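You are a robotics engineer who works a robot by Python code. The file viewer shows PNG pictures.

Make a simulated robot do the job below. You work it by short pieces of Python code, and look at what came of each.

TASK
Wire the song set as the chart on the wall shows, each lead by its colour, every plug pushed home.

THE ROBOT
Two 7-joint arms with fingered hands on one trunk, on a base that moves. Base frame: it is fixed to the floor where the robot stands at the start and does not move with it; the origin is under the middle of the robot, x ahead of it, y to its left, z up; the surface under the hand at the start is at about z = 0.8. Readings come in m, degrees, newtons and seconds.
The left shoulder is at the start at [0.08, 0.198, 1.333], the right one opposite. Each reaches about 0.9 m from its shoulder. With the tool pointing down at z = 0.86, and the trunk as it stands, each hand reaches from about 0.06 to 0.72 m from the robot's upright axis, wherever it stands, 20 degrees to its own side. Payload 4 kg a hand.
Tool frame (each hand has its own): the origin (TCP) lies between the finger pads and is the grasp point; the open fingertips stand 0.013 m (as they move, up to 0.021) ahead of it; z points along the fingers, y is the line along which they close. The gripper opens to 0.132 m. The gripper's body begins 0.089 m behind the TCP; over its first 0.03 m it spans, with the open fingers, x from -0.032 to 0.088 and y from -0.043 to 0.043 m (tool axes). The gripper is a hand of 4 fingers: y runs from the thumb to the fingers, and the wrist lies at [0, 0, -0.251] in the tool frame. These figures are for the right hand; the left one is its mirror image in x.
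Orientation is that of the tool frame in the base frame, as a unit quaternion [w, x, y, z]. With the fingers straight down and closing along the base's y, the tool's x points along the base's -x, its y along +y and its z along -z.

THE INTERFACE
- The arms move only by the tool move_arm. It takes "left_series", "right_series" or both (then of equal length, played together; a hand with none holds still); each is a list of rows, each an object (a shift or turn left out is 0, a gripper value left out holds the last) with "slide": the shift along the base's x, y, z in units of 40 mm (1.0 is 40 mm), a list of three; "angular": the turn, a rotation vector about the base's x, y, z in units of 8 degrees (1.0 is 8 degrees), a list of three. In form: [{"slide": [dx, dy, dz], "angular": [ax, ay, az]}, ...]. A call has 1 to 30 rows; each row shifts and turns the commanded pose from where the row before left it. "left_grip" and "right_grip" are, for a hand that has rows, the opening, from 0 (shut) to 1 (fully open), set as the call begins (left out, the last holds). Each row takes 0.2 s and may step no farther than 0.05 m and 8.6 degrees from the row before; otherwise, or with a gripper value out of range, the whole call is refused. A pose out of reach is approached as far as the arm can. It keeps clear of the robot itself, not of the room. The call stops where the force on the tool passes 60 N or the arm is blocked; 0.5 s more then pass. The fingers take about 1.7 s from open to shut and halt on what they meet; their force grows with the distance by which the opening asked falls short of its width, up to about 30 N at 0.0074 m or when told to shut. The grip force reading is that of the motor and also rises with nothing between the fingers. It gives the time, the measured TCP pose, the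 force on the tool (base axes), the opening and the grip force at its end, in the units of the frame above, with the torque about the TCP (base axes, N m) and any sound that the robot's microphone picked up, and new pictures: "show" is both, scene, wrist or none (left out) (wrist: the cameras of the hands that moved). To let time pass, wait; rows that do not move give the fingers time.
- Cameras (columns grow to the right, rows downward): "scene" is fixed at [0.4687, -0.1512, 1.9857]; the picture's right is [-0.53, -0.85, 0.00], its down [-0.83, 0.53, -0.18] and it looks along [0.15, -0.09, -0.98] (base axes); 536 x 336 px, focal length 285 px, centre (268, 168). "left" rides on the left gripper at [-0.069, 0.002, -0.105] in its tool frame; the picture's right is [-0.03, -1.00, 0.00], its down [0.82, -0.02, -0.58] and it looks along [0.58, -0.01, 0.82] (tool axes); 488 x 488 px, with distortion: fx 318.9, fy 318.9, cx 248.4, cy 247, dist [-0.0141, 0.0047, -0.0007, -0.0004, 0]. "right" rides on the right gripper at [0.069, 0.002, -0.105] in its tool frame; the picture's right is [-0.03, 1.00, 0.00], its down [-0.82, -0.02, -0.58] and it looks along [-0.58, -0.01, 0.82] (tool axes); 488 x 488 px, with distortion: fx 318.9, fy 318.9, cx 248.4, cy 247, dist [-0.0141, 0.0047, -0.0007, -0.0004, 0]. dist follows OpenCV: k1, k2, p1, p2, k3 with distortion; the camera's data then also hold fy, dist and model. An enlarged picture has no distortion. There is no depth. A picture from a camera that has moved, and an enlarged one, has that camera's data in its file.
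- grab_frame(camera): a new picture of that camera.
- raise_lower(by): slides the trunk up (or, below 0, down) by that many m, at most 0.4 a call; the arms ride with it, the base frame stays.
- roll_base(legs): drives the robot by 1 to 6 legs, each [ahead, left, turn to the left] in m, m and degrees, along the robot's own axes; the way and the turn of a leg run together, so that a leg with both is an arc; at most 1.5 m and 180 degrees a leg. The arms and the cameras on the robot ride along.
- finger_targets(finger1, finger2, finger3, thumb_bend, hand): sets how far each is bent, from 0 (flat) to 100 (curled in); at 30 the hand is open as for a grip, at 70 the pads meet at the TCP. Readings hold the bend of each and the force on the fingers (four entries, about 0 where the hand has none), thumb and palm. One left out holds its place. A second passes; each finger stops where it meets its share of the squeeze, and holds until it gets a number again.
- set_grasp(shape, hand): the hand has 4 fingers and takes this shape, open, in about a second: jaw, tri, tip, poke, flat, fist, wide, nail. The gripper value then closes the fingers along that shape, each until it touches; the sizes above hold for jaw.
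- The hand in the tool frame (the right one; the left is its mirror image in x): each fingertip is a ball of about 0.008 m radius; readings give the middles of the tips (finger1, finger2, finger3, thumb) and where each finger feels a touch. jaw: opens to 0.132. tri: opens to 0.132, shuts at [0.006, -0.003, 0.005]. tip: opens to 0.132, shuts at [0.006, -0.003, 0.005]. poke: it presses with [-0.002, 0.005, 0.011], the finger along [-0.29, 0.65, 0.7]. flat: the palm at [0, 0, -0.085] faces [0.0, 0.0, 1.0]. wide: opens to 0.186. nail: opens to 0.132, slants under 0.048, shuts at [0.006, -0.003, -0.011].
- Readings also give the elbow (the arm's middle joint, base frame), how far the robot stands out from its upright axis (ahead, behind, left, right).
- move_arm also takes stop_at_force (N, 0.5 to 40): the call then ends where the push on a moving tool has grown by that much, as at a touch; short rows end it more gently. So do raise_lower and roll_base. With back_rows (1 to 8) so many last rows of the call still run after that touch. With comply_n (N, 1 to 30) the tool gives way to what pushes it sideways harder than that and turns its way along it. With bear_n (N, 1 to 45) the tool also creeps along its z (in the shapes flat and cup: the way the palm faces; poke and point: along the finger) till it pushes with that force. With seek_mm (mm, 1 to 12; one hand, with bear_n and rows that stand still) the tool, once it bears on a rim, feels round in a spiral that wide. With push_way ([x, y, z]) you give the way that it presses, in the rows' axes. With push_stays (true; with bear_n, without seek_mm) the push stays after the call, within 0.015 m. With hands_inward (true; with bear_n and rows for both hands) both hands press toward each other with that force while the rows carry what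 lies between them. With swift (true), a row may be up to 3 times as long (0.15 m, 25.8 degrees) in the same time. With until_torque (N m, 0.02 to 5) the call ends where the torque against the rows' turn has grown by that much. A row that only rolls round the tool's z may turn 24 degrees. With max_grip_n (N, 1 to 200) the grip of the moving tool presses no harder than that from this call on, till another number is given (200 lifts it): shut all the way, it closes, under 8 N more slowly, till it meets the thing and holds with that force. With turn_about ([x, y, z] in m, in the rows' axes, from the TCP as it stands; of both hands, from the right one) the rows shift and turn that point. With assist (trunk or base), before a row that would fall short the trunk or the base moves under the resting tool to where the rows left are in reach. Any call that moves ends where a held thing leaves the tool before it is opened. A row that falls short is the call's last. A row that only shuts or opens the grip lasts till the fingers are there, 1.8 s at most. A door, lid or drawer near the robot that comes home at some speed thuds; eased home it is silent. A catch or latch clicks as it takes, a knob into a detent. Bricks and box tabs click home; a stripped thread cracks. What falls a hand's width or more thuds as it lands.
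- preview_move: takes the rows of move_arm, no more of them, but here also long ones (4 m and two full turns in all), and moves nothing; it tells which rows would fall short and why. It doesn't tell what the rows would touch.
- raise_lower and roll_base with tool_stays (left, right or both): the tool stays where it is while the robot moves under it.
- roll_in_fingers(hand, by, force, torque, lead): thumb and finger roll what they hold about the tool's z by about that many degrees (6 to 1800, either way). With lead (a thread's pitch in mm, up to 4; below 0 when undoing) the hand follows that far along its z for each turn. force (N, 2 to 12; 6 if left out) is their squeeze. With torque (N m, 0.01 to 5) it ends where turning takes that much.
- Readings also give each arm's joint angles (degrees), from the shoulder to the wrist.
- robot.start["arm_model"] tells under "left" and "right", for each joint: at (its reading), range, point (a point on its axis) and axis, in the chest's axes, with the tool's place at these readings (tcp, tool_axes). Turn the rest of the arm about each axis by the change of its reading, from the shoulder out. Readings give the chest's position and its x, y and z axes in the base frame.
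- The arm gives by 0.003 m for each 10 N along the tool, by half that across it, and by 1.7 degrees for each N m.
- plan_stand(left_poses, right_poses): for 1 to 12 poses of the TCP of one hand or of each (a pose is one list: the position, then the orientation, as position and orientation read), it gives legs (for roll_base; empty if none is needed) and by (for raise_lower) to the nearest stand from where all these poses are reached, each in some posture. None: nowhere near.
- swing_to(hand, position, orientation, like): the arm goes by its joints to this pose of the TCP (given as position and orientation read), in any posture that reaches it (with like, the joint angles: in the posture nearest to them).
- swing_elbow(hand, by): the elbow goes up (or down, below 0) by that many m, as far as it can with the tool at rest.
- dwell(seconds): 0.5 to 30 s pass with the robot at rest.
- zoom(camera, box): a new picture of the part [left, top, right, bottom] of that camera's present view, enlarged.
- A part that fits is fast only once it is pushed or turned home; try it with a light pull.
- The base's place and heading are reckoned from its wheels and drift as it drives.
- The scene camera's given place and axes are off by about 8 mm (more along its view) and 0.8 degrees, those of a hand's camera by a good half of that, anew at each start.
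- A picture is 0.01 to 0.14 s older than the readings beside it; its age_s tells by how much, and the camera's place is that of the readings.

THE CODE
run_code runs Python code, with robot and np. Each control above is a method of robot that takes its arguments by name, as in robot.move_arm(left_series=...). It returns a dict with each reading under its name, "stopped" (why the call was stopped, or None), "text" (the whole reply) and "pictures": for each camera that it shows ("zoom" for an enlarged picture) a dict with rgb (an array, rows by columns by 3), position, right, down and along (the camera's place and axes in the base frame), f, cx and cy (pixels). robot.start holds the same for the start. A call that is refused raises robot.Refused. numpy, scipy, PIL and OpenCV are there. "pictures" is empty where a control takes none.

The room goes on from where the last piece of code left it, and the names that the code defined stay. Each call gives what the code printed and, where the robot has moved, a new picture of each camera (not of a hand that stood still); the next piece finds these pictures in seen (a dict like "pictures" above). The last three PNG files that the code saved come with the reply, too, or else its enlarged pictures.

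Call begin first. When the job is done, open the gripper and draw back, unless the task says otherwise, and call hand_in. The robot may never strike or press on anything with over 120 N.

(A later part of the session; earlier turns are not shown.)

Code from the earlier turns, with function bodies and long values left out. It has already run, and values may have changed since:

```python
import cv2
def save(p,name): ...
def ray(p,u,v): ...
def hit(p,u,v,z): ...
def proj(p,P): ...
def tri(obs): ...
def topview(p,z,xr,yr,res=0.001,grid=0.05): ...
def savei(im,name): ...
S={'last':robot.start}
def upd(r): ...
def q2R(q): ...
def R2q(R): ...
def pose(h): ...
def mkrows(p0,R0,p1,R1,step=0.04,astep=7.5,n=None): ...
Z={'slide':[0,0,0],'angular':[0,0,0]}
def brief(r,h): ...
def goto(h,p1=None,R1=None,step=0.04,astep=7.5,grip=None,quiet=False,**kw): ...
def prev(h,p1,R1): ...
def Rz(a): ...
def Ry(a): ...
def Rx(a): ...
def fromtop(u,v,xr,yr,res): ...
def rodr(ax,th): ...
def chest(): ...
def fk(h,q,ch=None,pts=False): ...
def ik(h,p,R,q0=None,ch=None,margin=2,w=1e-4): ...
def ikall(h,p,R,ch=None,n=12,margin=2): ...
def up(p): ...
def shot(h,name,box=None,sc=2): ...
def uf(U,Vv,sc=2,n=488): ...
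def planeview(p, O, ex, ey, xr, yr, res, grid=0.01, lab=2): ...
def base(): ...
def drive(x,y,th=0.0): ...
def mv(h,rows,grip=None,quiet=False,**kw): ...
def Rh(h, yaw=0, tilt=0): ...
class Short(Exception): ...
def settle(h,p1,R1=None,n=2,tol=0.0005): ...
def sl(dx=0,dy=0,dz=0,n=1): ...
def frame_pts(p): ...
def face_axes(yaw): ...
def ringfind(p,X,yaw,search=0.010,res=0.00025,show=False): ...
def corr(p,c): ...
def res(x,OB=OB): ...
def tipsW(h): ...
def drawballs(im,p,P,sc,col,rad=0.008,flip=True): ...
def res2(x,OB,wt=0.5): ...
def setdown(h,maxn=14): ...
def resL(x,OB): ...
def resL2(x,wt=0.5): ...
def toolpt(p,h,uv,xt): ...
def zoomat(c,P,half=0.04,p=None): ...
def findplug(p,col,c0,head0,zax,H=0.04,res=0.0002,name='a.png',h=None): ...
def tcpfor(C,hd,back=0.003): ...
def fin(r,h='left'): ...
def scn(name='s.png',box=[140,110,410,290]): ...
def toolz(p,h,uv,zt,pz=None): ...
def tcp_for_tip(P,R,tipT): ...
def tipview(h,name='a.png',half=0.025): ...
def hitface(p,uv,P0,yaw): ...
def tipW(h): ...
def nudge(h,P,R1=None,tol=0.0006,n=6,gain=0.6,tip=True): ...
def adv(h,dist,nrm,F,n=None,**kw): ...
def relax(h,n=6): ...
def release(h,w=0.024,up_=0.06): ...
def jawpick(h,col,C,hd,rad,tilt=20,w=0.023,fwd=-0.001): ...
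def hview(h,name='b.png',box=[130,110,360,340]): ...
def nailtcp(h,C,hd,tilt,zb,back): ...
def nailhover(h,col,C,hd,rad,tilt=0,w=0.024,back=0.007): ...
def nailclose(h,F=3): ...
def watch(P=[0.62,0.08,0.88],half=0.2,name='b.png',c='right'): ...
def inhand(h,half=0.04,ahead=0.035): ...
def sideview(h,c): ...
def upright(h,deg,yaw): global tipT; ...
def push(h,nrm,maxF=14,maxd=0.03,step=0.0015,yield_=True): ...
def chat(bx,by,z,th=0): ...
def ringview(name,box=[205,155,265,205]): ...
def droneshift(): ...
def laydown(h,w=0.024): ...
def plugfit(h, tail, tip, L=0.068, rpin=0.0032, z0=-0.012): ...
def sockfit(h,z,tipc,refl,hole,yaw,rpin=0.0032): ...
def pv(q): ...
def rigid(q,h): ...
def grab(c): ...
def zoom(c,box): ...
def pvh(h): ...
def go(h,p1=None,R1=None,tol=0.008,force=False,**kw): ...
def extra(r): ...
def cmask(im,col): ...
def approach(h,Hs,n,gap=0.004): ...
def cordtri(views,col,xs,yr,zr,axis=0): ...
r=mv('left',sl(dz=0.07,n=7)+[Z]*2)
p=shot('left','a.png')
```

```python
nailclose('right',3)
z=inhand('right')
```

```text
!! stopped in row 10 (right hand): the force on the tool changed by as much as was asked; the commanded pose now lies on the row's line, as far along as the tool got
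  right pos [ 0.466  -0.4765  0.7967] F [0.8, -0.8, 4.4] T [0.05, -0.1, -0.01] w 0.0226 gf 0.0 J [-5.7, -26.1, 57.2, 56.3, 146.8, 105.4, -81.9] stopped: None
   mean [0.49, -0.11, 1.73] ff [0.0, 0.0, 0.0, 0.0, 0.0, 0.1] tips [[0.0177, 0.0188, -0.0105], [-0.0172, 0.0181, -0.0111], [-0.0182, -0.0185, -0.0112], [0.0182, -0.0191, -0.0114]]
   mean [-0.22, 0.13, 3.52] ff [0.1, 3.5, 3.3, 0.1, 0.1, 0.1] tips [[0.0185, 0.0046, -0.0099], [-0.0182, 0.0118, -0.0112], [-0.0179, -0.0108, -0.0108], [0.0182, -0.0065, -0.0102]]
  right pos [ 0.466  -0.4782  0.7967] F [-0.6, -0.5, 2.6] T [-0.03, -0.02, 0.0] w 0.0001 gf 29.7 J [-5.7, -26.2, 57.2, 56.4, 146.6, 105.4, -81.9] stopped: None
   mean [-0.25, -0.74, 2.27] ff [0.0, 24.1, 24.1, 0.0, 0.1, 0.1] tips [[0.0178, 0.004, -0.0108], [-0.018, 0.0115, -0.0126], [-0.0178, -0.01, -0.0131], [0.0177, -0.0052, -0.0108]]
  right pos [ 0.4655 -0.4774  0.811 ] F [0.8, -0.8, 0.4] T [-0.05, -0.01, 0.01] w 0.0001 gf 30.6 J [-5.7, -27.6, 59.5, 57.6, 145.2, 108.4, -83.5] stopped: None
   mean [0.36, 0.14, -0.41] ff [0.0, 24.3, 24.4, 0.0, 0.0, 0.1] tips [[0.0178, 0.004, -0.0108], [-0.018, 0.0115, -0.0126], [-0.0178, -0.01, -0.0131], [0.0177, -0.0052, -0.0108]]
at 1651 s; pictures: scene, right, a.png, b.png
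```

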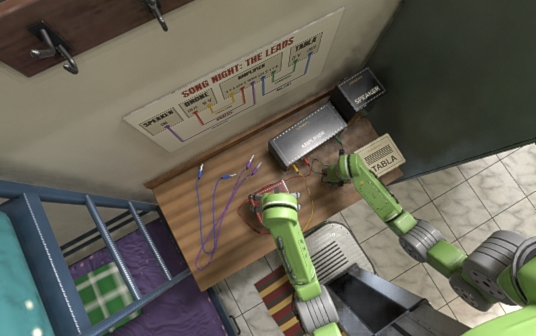

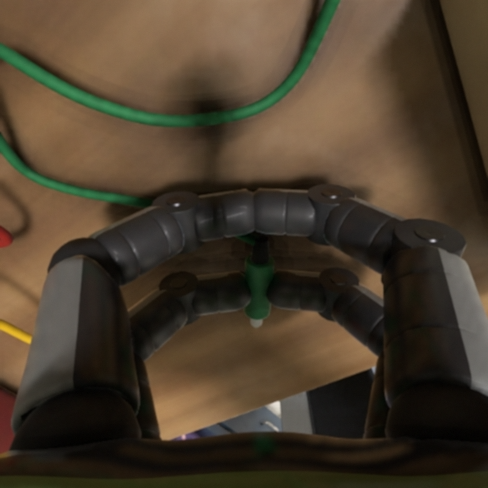

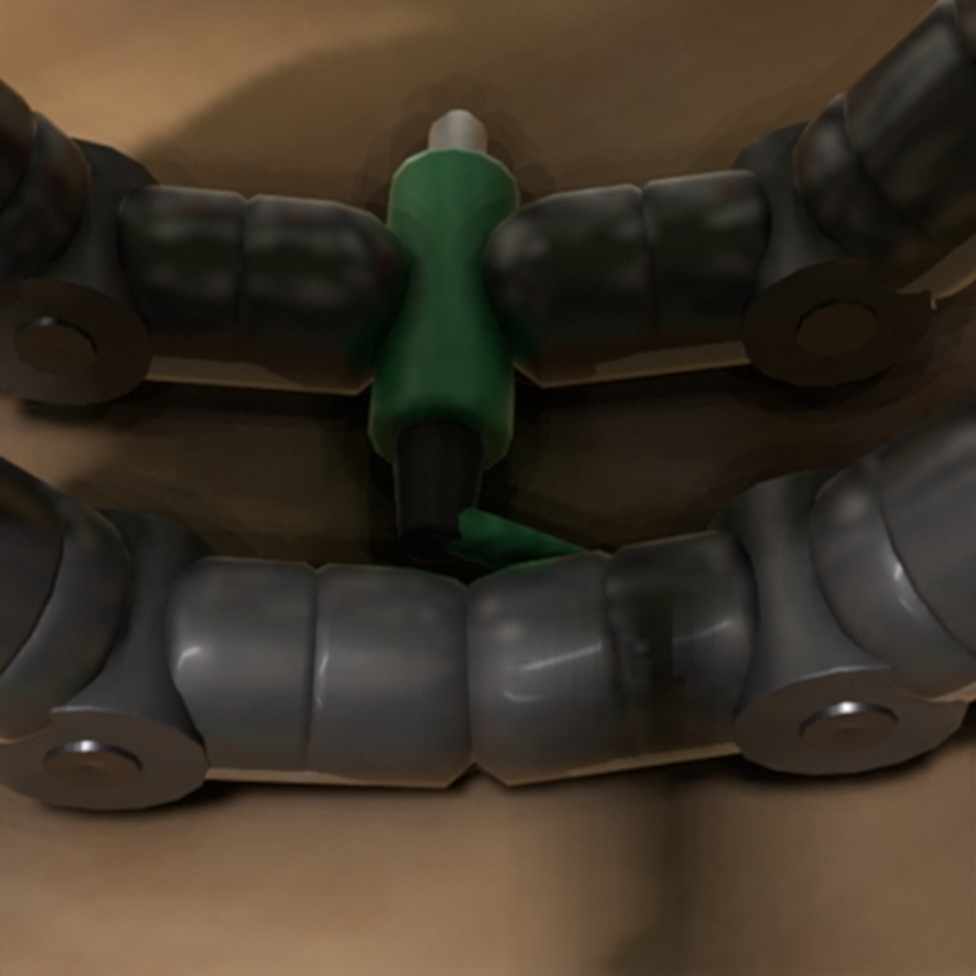

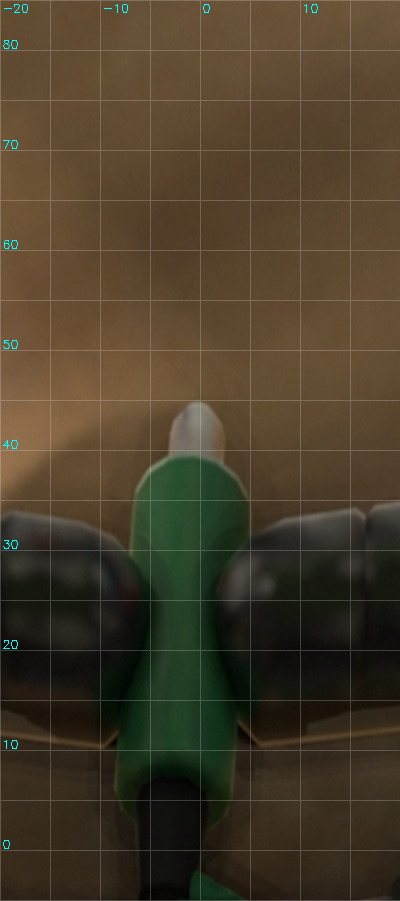

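```python
tipT,pit,yw=plugfit('right',(-3.2,-8),(-0.3,40.7),L=0.047,rpin=0.0027,z0=-0.008)
go('right',[0.465,-0.47,0.88],Rh('right',120,0),step=0.012,quiet=True,tol=0.015)
r=go('right',[0.46,-0.46,0.89],Rh('right',10,0),step=0.012,astep=6,tol=0.015)
go('left',[0.47,0.01,1.12],Rh('left',-20,12),tol=0.02,quiet=True)
def drive2(x,y,th,**kw):
    b=base(); dth=th-b[2]; d=Rz(-b[2]).apply([x-b[0],y-b[1],0])
    # a leg with way and turn is an arc: go straight first, then turn
    legs=[[float(d[0]),float(d[1]),0.0]]+([[0.0,0.0,float(dth)]] if abs(dth)>0.5 else [])
    r=upd(robot.roll_base(legs=legs,**kw)); extra(r); print('base',r['robot x, y, heading'],r['stopped'],r['left_position'],r['right_position']); return r
r=drive2(-0.06,-0.48,-18,tool_stays='right'); fin(r,'right')
shot('right','a.png'); scn('b.png',[260,110,460,260])
```

```text
pitch down -3.3 yaw left -4.0 tipT [-0.0424  0.0003 -0.0094]
  right pos [ 0.4626 -0.4595  0.8912] F [0.2, 0.2, -0.6] T [-0.01, 0.03, -0.01] w 0.0001 gf 29.8 J [-8.3, -24.0, 52.0, 78.6, 129.7, 135.2, 38.3] stopped: None
   err mm [2.6 0.5 1.2] deg 0.35
   !! left hand out of reach, approached as far as the arm can: row 3 (row 3: joint 3, 6 at its end (1 is at the shoulder); short by 0.013 m and 1.0 degrees)
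Traceback (most recent call last):
  File "code169", line 4, in <module>
    go('left',[0.47,0.01,1.12],Rh('left',-20,12),tol=0.02,quiet=True)
    ~~^^^^^^^^^^^^^^^^^^^^^^^^^^^^^^^^^^^^^^^^^^^^^^^^^^^^^^^^^^^^^^^
  File "code145", line 12, in go
    return _go0(h,p1,R1,tol=tol,**kw)
  File "code20", line 7, in go
    raise Short('%s short/stopped: %s'%(h,r['stopped']))
Short: left short/stopped: None
at 1658 s; pictures: scene, right, left
```

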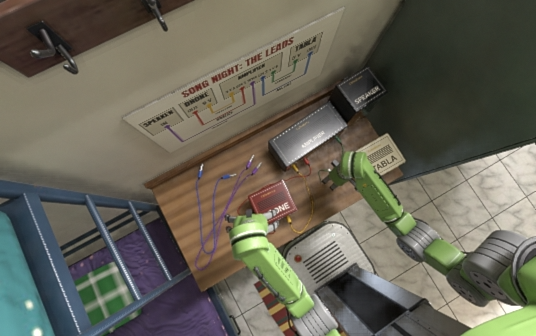

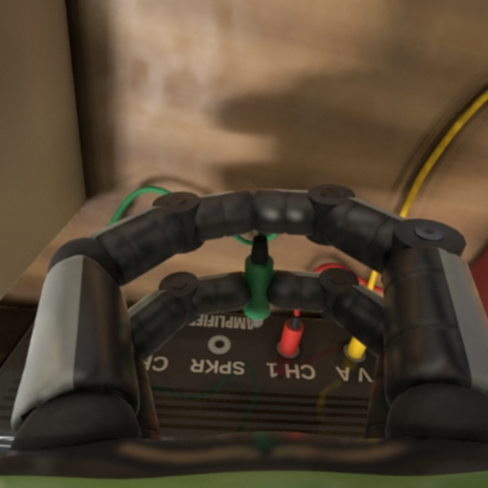

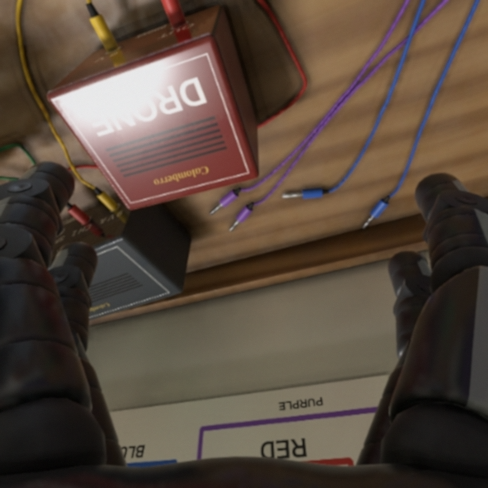

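```python
print(pose('left')[0])
go('left',[0.50,0.02,1.06],Rh('left',-10,18),tol=0.02)
def drive2(x,y,th,**kw):
    b=base(); dth=th-b[2]; d=Rz(-b[2]).apply([x-b[0],y-b[1],0])
    legs=[[float(d[0]),float(d[1]),0.0]]+([[0.0,0.0,float(dth)]] if abs(dth)>0.5 else [])
    r=upd(robot.roll_base(legs=legs,**kw)); extra(r); print('base',r['robot x, y, heading'],r['stopped'],r['left_position'],r['right_position']); return r
r=drive2(-0.06,-0.48,-18,tool_stays='right'); fin(r,'right')
shot('right','a.png'); scn('b.png',[260,110,460,260])
```

```text
[ 0.4879 -0.1073  1.0962]
  left pos [0.4999 0.0207 1.0588] F [0.2, 0.2, 0.4] T [-0.01, 0.01, 0.03] w 0.132 gf 0.0 J [26.3, -26.2, 74.8, 78.7, 132.5, 146.9, 0.3] stopped: None
   err mm [-0.1  0.7 -1.2] deg 0.38
base [-0.0658, -0.4754, -18.0] None [0.4842, -0.3036, 1.0602] [0.4627, -0.4589, 0.8905]
   mean None ff [0.0, 24.9, 25.1, 0.1, 0.0, 0.0] tips [[0.0178, 0.004, -0.0108], [-0.018, 0.0115, -0.0126], [-0.0178, -0.01, -0.0131], [0.0177, -0.0052, -0.0108]]
at 1667 s; pictures: scene, left, a.png, b.png
```

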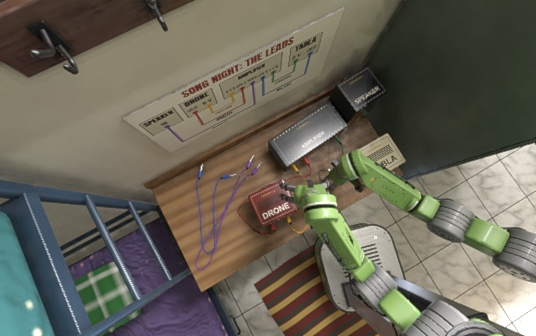

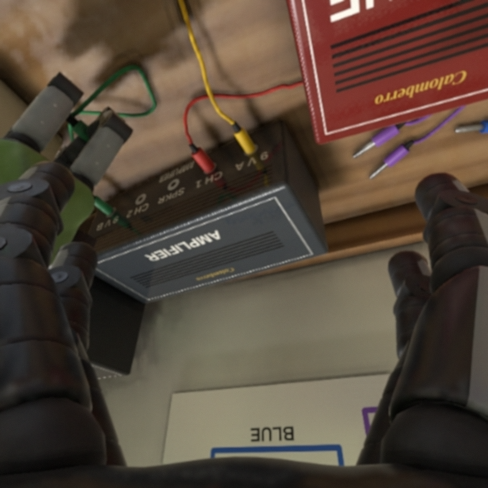

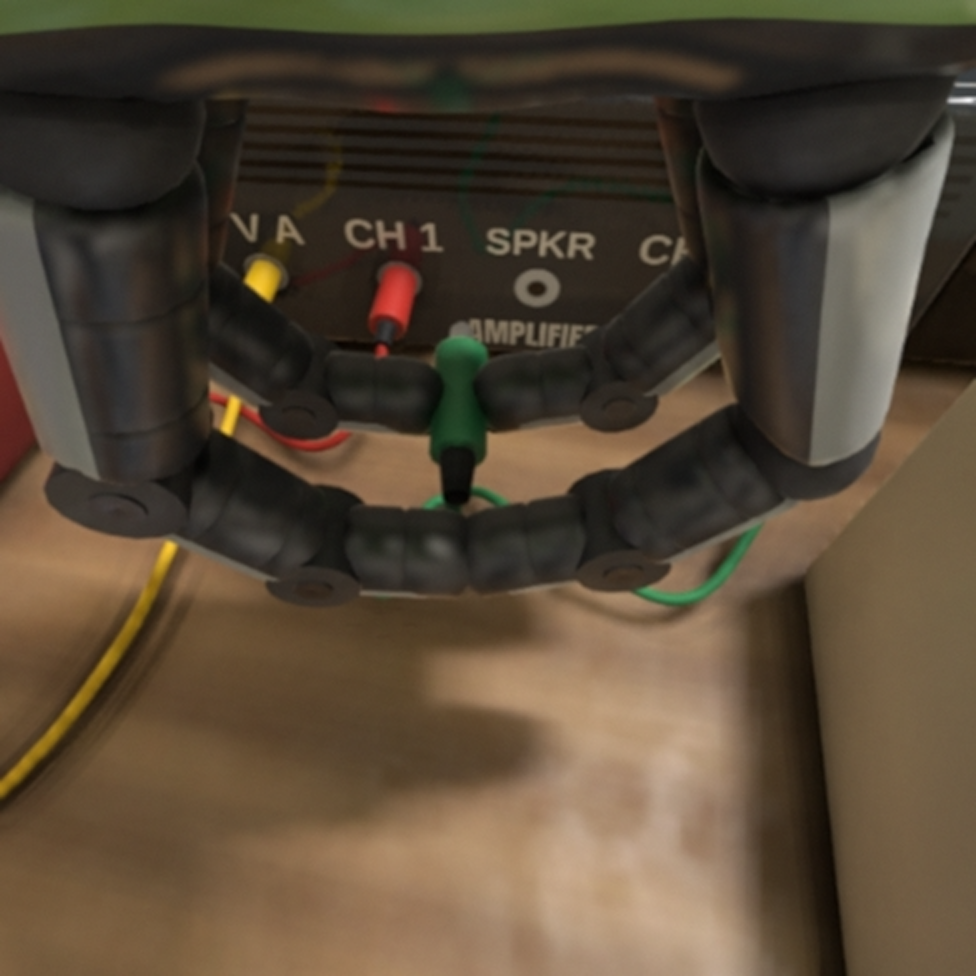

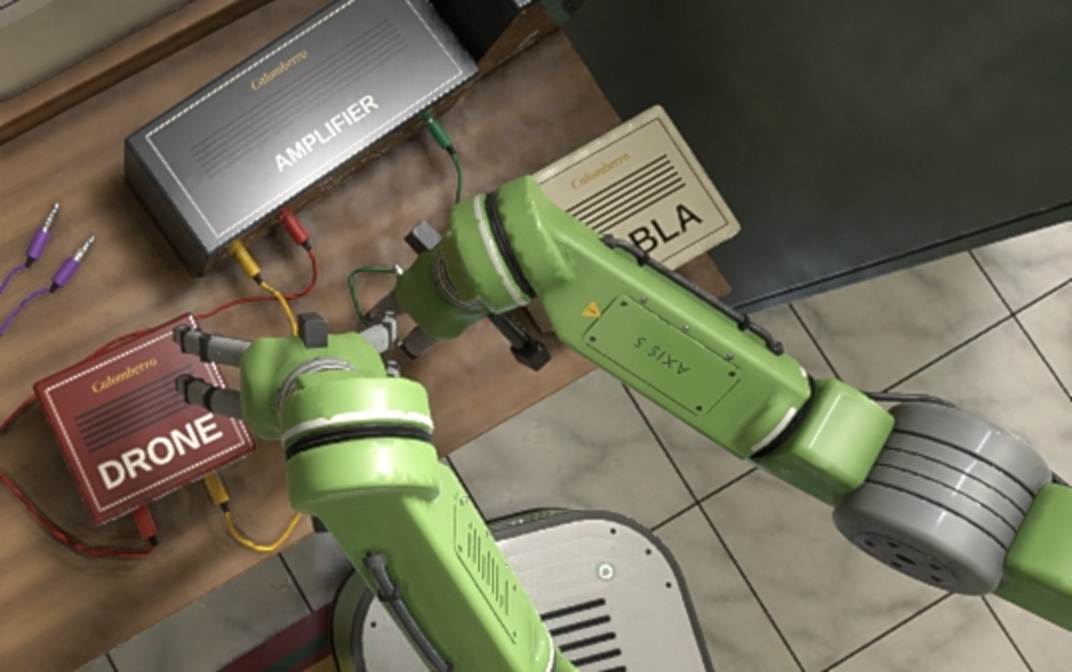

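```python
tipT=np.array([-0.0455,0.0003,-0.0105]); RI=Rh('right',-3.7+3,-1)
go('right',[0.315,-0.49,0.86],RI,step=0.012,tol=0.015,stop_at_force=3,quiet=True)
P=np.array([0.350,-0.602,0.8405])
go('right',tcp_for_tip(P,RI,tipT)+[0,0,0.012],RI,step=0.012,tol=0.015,stop_at_force=3)
go('right',tcp_for_tip(P,RI,tipT),RI,step=0.012,tol=0.015,stop_at_force=3,quiet=True)
r=mv('right',[Z]*3); print(r['right_mean force'])
z=tipview('right','a.png',0.04); p=shot('right','b.png'); scn('c.png',[280,110,440,240])
```

```text
right pos [ 0.3038 -0.6022  0.8432] F [-0.7, 0.1, -0.8] T [0.03, 0.0, -0.02] w 0.0001 gf 30.0 J [-32.0, -14.3, 37.3, 77.5, 135.3, 126.9, 59.9] stopped: None
   err mm [-0.5 -0.5  0.4] deg 0.18
  right pos [ 0.304  -0.6038  0.8311] F [-0.4, -0.2, 0.0] T [0.01, -0.02, 0.0] w 0.0001 gf 29.7 J [-32.0, -13.4, 35.3, 76.8, 137.0, 124.0, 61.5] stopped: None
[-0.26, 0.41, -0.18]
at 1681 s; pictures: scene, right, a.png, b.png, c.png
```

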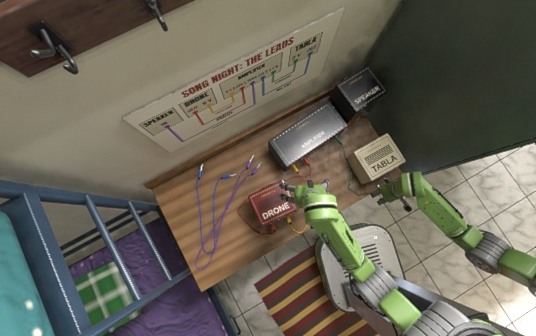

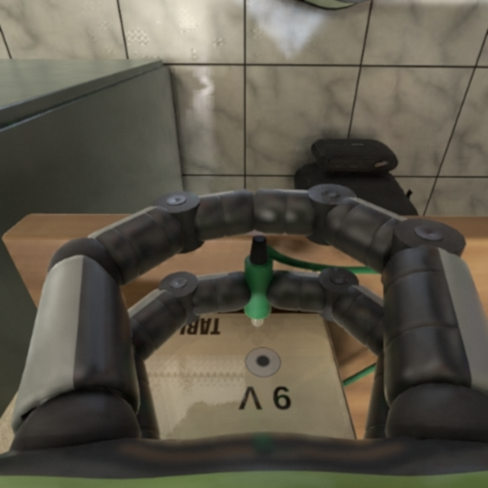

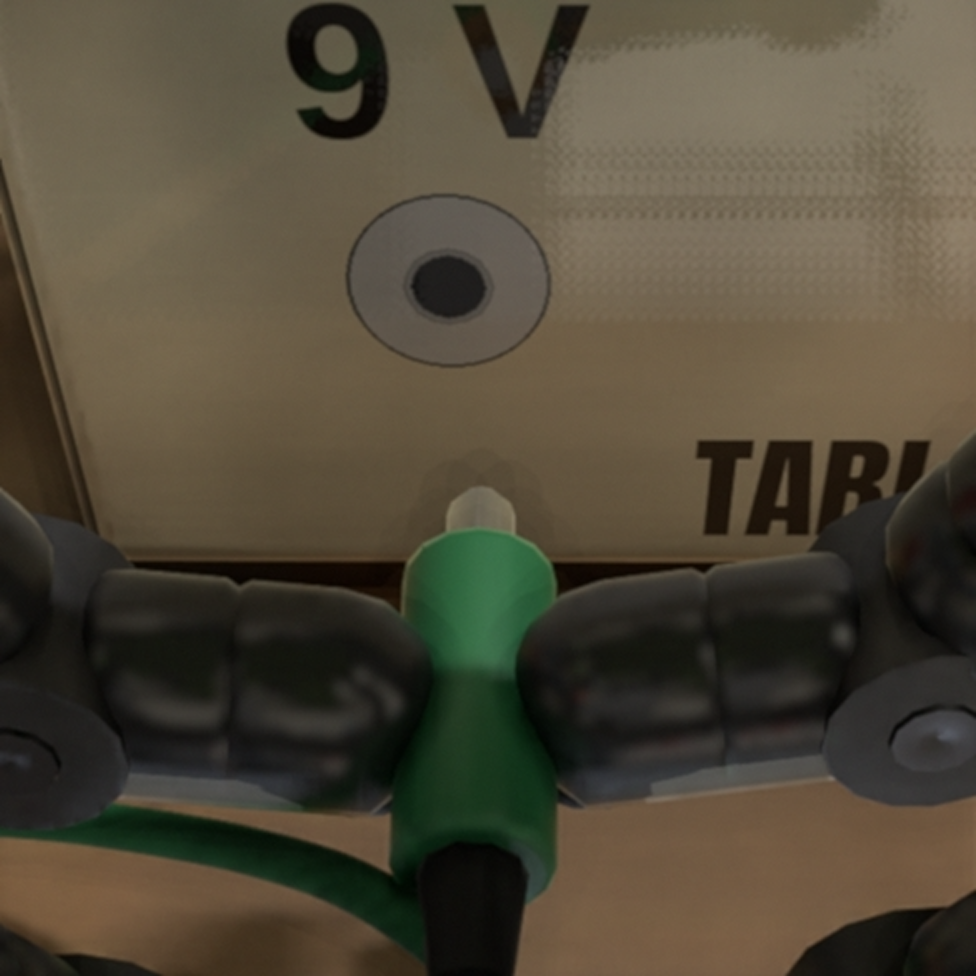

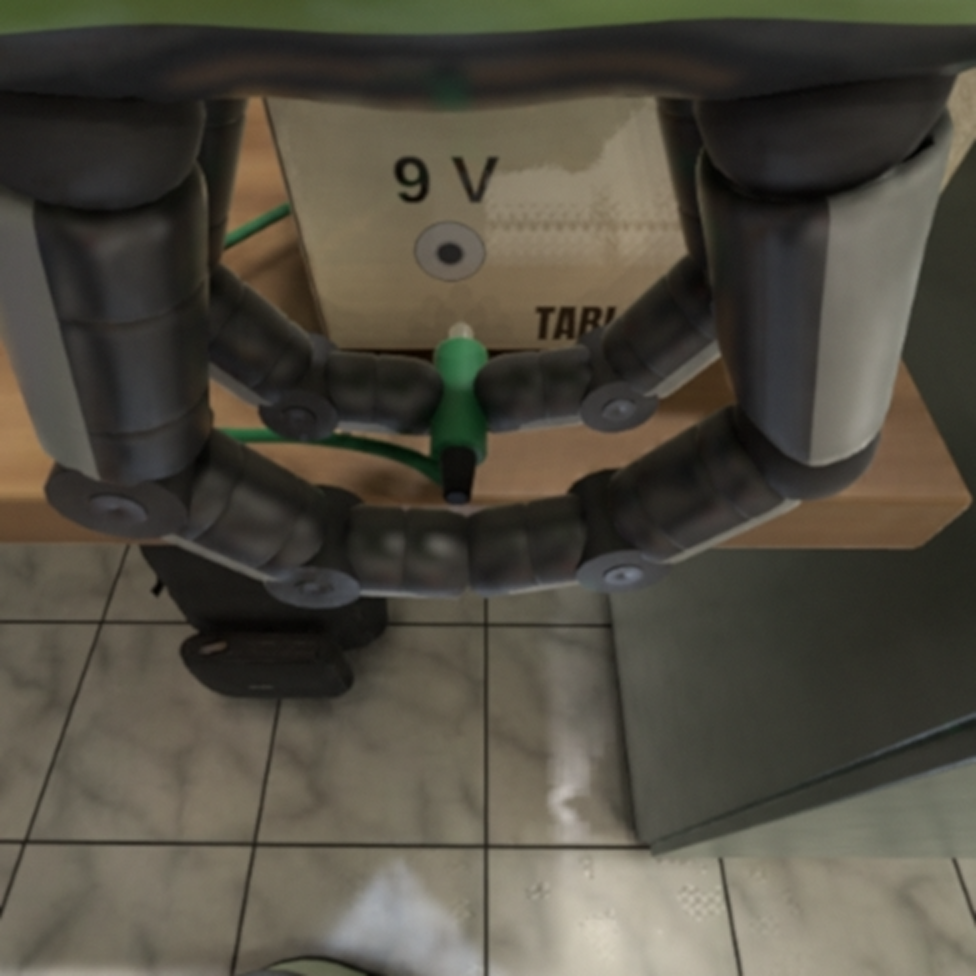

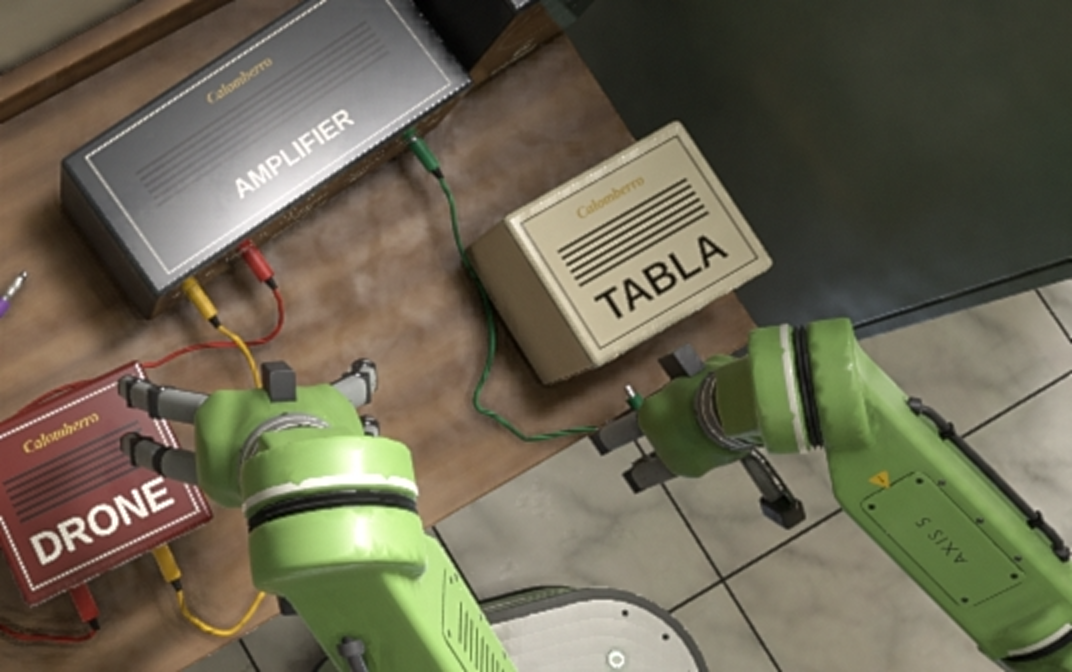

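```python
Hs=sockfit('right',z,(481,520),None,(449,286),-3.7,0.0027)
a=hit(z,*uf(130,560),0.803); b=hit(z,*uf(815,561),0.803); print(a,b,np.degrees(np.arctan2(*(b-a)[:2][::-1]))+90)
for x in (0.372,0.376,0.38):
    e=[hitface(z,uf(*q),np.array([x,-0.6,0.84]),-3.7) for q in [(347,281),(551,283),(449,286)]]; print(x,round(np.linalg.norm(e[0]-e[1])*1000,2),e[2].round(4))
upd(robot.set_grasp(shape='fist',hand='left'))
RHl=Rh('left',-80,15)
go('left',[0.48,-0.50,1.03],Rh('left',-60,15),tol=0.02,quiet=True)
go('left',[0.455,-0.64,0.965],RHl,tol=0.02,step=0.03)
r=mv('left',sl(dz=-0.06,n=12),stop_at_force=3)
r=mv('left',[Z]*10,bear_n=25,push_way=[0,0,-1],push_stays=True); print(r['left_mean force'])
z=tipview('right','a.png',0.04); scn('b.png',[280,110,440,240])
```

```text
tip px pred [486.62416005 513.43119916] seen (481, 520)
hole by z [ 0.3778 -0.6017  0.8392] tip corr [-0.4  0.4 -0.5]
[ 0.38091288 -0.5663014   0.803     ] [ 0.37751339 -0.64036518  0.803     ] -2.628003873850261
0.372 17.83 [ 0.3719 -0.6017  0.8437]
0.376 18.35 [ 0.3759 -0.6017  0.8407]
0.38 18.87 [ 0.3799 -0.6017  0.8376]
  left pos [ 0.4553 -0.6428  0.9636] F [0.4, 0.0, 0.3] T [0.05, 0.02, -0.02] w 0.0 gf 0.1 J [-17.6, 0.4, 49.2, 62.3, 146.6, 125.3, 4.4] stopped: None
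   err mm [ 0.3 -2.8 -1.4] deg 0.24
   !! stopped in row 6 (left hand): the force on the tool changed by as much as was asked; the commanded pose now lies on the row's line, as far along as the tool got
  left pos [ 0.4551 -0.6412  0.9412] F [0.3, 0.7, -0.1] T [0.01, -0.03, -0.01] w 0.0 gf 0.0 J [-17.5, 0.7, 45.8, 62.4, 149.4, 120.6, 6.5] stopped: stopped in row 6 (left hand): the force on the tool changed by as much as was asked; the commanded pose now lies on the row's line, as far along as the tool got
  left pos [ 0.4534 -0.643   0.9402] F [-4.5, 1.0, 24.0] T [0.49, 0.01, 0.04] w 0.0 gf 0.1 J [-17.8, 1.2, 45.1, 62.2, 149.5, 119.6, 7.2] stopped: None
[-3.68, 1.33, 21.18]
at 1690 s; pictures: scene, left, a.png, b.png
```

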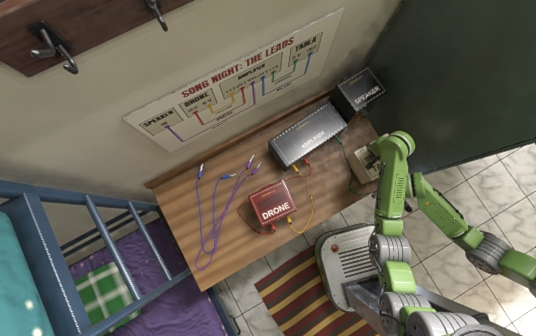

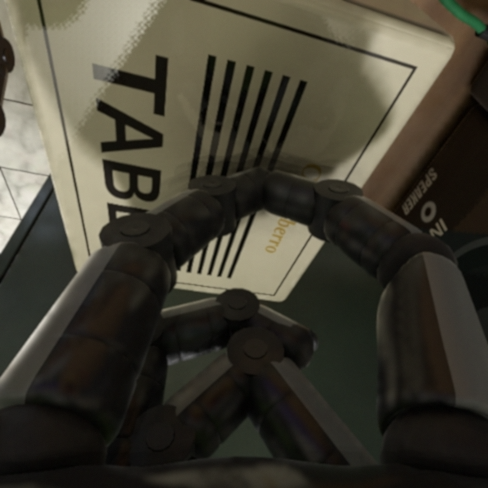

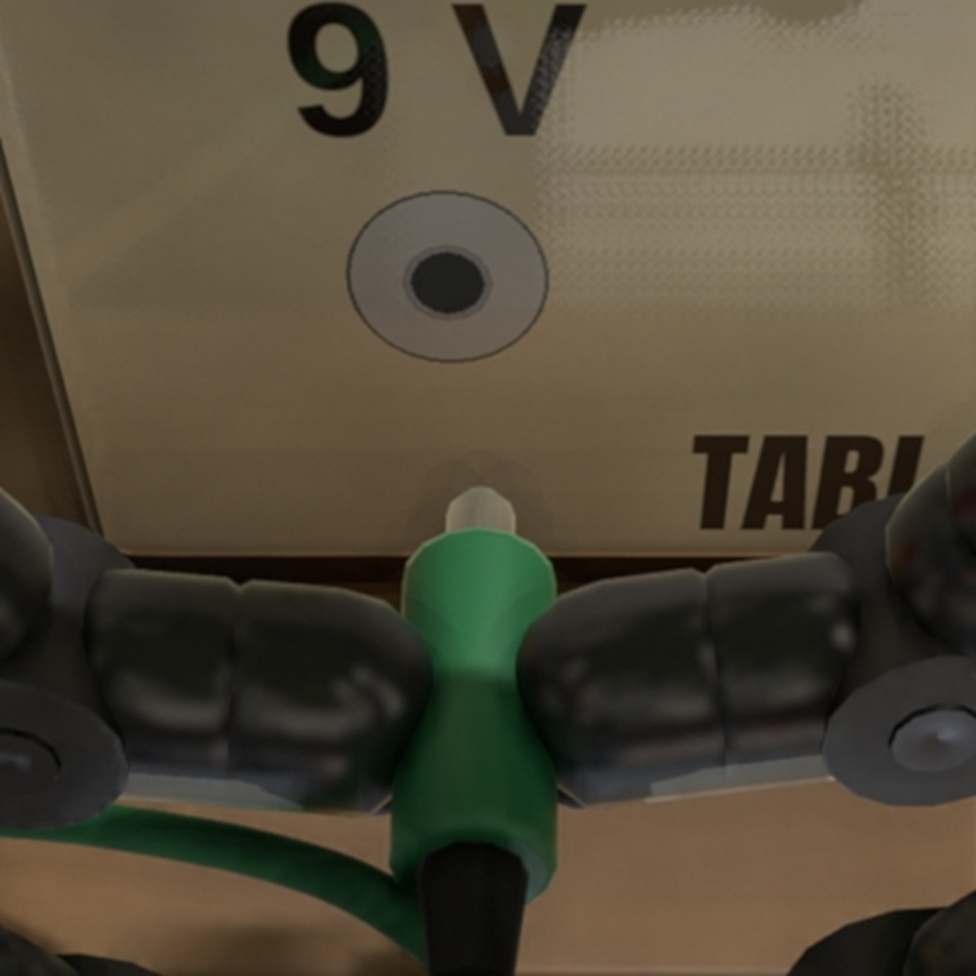

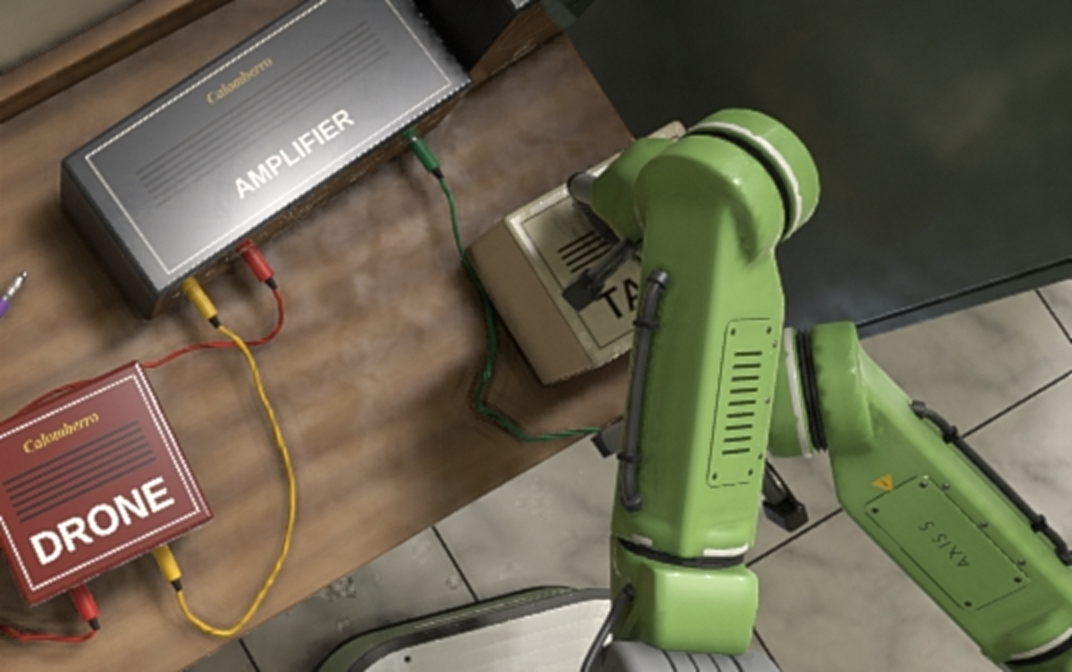

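```python
nT,lT=face_axes(-3.2)
Hh=hitface(z,uf(448,283),np.array([0.376,-0.6017,0.84]),-3.2)
o,d=ray(z,*uf(481,520)); Tc=tipW('right')-nT*0.0027; Tc2=o+d*((Tc-o)@d); Hs=Hh-(Tc2-Tc); print(Hh,Hs)
z=approach('right',Hs,nT); print(tipW('right'),S['last']['left_ft_force'])
```

```text
[ 0.37605253 -0.60076035  0.84070888] [ 0.37648766 -0.60114451  0.84117434]
move [24.7  2.2 -0.7]
[0.21, 0.1, -0.09]
[ 0.37396248 -0.60134697  0.8391707 ] [-4.2, 1.9, 23.7]
at 1693 s; pictures: scene, right, a.png
```

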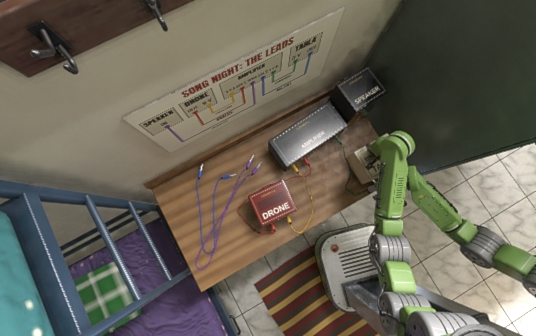

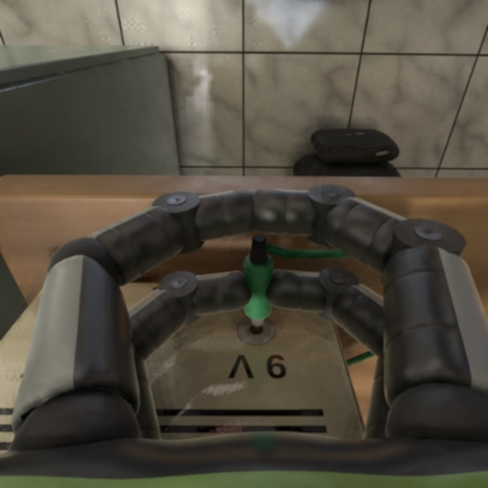

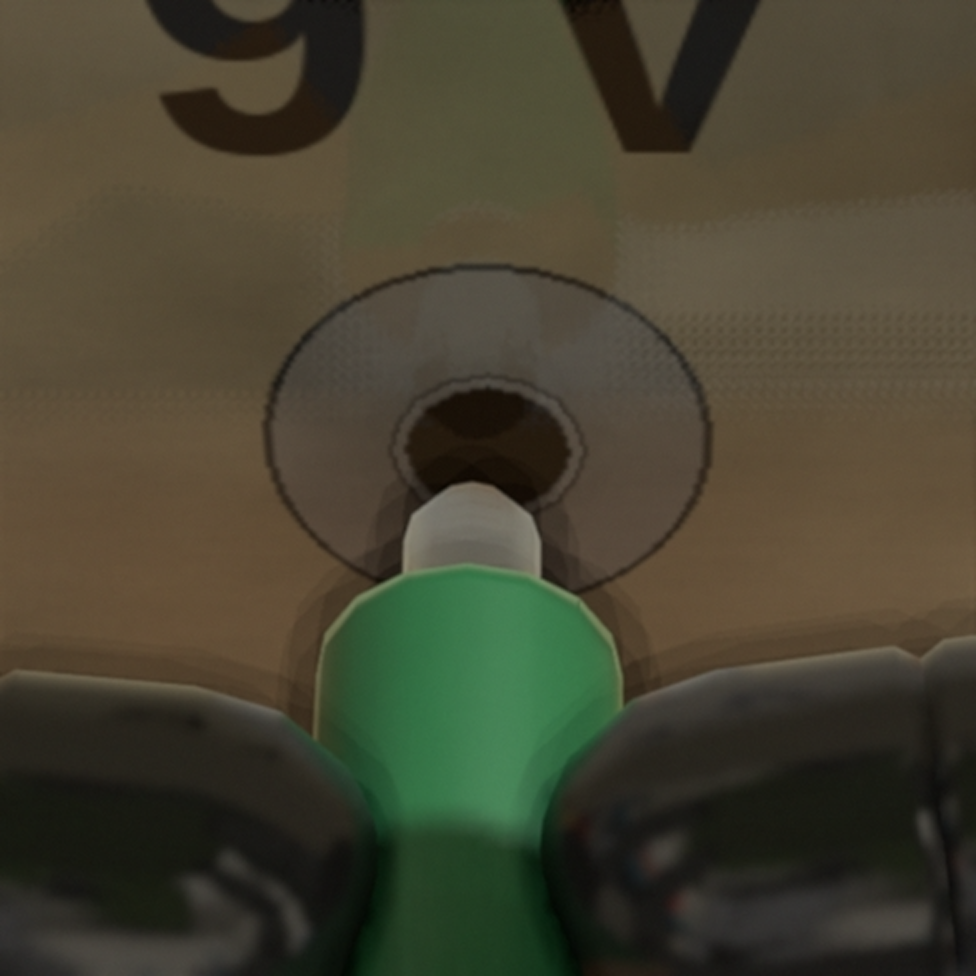

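```python
r=mv('right',sl(*(-lT*0.0005+[0,0,0.0006]))+[Z]*2,quiet=True)
r=push('right',nT,maxF=15,maxd=0.024)
hview('right','b.png',[160,230,360,430]); print(tipW('right'))
```

```text
d 2.2 lat 0.5 z 0.8 [-0.13, -0.22, -0.03] other [-3.6, 1.7, 24.5]
  d 2.6 lat 0.3 z 1.7 [0.16, 0.08, -0.59] other [-4.4, 1.1, 23.4]
  d 4.8 lat 0.7 z -0.4 [-0.73, -0.05, 0.09] other [-5.2, 0.5, 24.3]
  d 6.4 lat 0.8 z 1.1 [-2.49, -0.17, -0.48] other [-3.6, 1.1, 23.6]
  d 7.5 lat 0.3 z 1.4 [-3.01, 0.81, -1.0] other [-3.8, 1.2, 24.9]
  d 9.0 lat 0.6 z 0.5 [-4.88, -0.56, -0.43] other [-3.4, 1.2, 24.5]
  d 9.9 lat 0.0 z 0.6 [-6.54, -0.24, -0.69] other [-3.1, 1.1, 23.9]
  d 10.3 lat 0.8 z 1.8 [-8.09, 0.1, -0.2] other [-3.2, 0.3, 24.9]
  d 11.9 lat -0.7 z 1.5 [-5.92, 0.13, -0.72] other [-3.1, 0.8, 24.5]
   !! heard: snap
  d 13.0 lat -0.1 z 1.2 [-5.75, 0.33, -0.95] other [-4.1, 1.0, 24.3]
  d 13.5 lat 0.1 z 1.1 [-7.61, 0.89, -0.88] other [-2.8, -0.4, 24.1]
  d 13.5 lat 1.4 z 1.1 [-10.84, 1.22, 0.3] other [-2.7, 0.2, 22.9]
  d 13.8 lat 1.6 z 1.0 [-12.65, 0.95, 0.53] other [-3.3, 1.7, 24.8]
  d 14.0 lat 1.5 z 1.0 [-15.04, 1.58, 1.47] other [-2.7, 2.1, 24.2]
[ 0.3884619  -0.60043813  0.8403707 ]
at 1710 s; pictures: scene, right, b.png
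```

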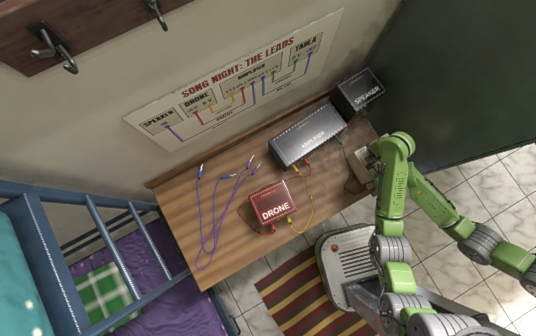

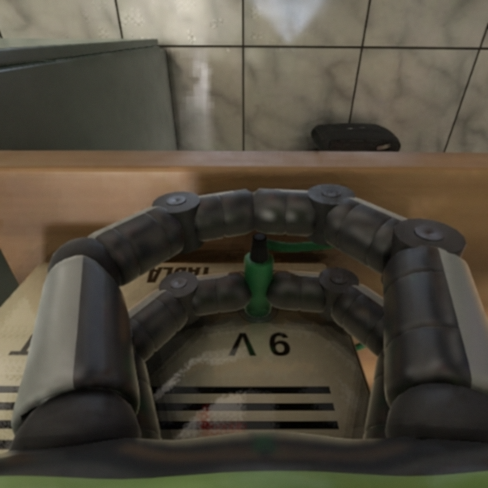

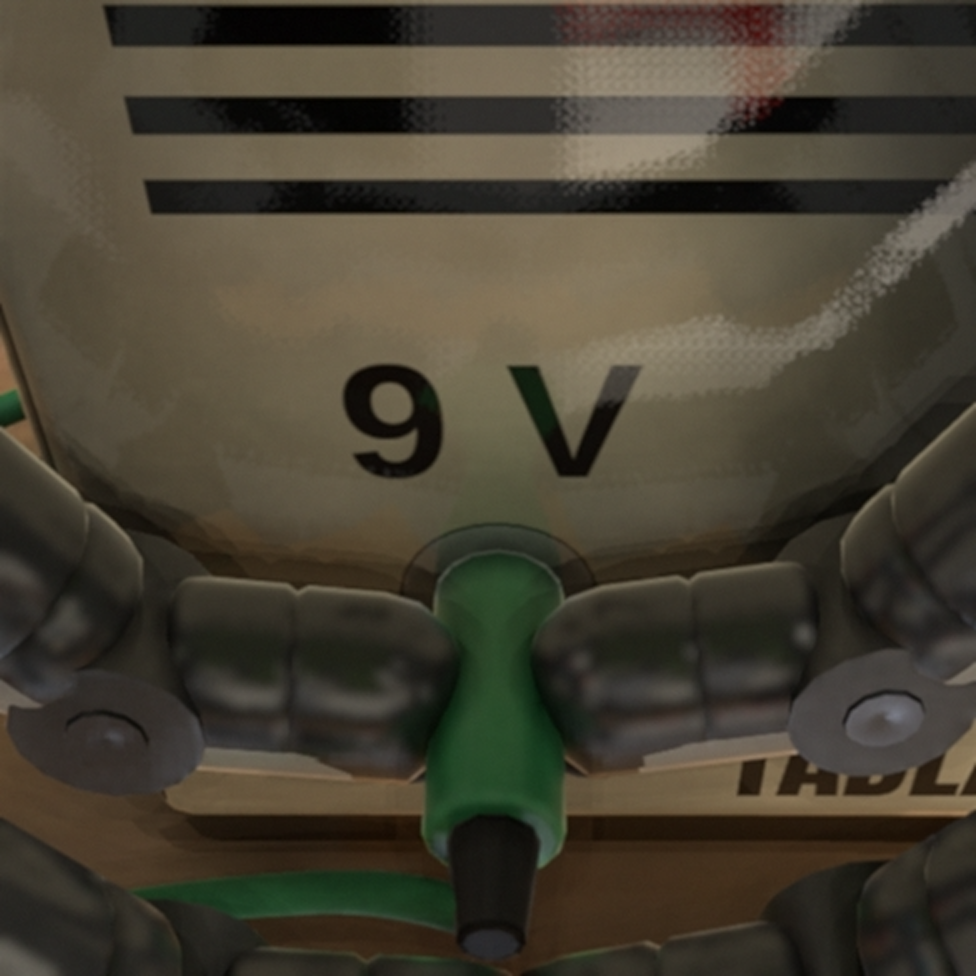

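```python
relax('right')
r=mv('right',[Z]*5,grip=0.02/0.132); fin(r,'right')
r=mv('left',sl(0.0,0,0.05,n=4),quiet=True)
go('left',[0.52,-0.53,1.01],Rh('left',-30,5),tol=0.02,quiet=True)
r=mv('right',sl(dz=0.02,n=4),stop_at_force=4); assert not r['stopped']
r=mv('right',sl(-0.01,0,0.05,n=3)+[Z]); hview('right','c.png',[100,60,400,360])
go('right',[0.31,-0.68,1.02],Rh('right',-10,5),tol=0.02)
upd(robot.set_grasp(shape='jaw',hand='left'))
RJ=Rh('left',2,-3)
go('left',[0.545,-0.574,0.95],RJ,tol=0.02,grip=0.022/0.132)
mv('left',[Z]*6,quiet=True)
go('left',[0.545,-0.574,0.88],RJ,tol=0.02,step=0.015)
p=shot('left','a.png'); z=zoomat('left',np.array([0.575,-0.576,0.84]),0.04); savei(cv2.resize(up(z),None,fx=2,fy=2,interpolation=cv2.INTER_CUBIC),'b.png')
```

```text
relax [ 0.3882 -0.6002  0.8405] [-7.17, -0.31, -1.42]
  relax [ 0.388  -0.6003  0.8407] [-3.64, -0.74, -1.74]
  relax [ 0.3878 -0.6004  0.8406] [-0.88, -0.03, -0.13]
  right pos [ 0.3421 -0.6002  0.8306] F [-0.1, 0.6, -0.4] T [-0.03, -0.06, 0.0] w 0.0203 gf 0.1 J [-30.8, -4.5, 32.3, 69.5, 138.3, 121.7, 61.7] stopped: None
   mean [-0.47, 0.1, 0.12] ff [0.0, 0.0, 0.0, 0.1, 0.0, 0.1] tips [[0.018, 0.0179, -0.0111], [-0.0176, 0.0178, -0.0112], [-0.0179, -0.0183, -0.0112], [0.0182, -0.0176, -0.0109]]
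  right pos [ 0.3455 -0.6026  0.8485] F [-3.1, 0.5, -0.7] T [0.06, -0.07, -0.08] w 0.0202 gf 0.0 J [-30.8, -6.1, 35.4, 71.0, 135.6, 126.4, 59.0] stopped: None
  right pos [ 0.3321 -0.6024  0.8997] F [-0.1, 0.4, -0.1] T [0.0, 0.01, -0.01] w 0.0202 gf 0.1 J [-31.2, -11.5, 45.5, 73.8, 126.5, 139.7, 50.3] stopped: None
  right pos [ 0.3116 -0.6802  1.0214] F [0.1, 0.1, 0.0] T [-0.03, 0.01, 0.05] w 0.0202 gf 0.0 J [-20.7, -30.2, 71.3, 79.9, 111.2, 156.5, 34.9] stopped: None
   err mm [ 1.6 -0.2  1.4] deg 0.21
  left pos [ 0.5452 -0.5743  0.9492] F [0.2, -0.2, 0.1] T [0.06, 0.01, -0.03] w 0.0541 gf 0.1 J [-10.3, 29.5, 23.7, 49.0, 132.9, 132.6, 72.1] stopped: None
   err mm [ 0.2 -0.3 -0.8] deg 0.46
  left pos [ 0.5444 -0.5737  0.8807] F [0.8, 0.1, 1.0] T [-0.01, 0.01, -0.01] w 0.0209 gf 0.2 J [-10.2, 33.2, 12.7, 47.1, 142.0, 117.7, 80.8] stopped: None
   err mm [-0.6  0.3  0.7] deg 0.28
at 1729 s; pictures: scene, right, left, c.png, a.png, b.png
```

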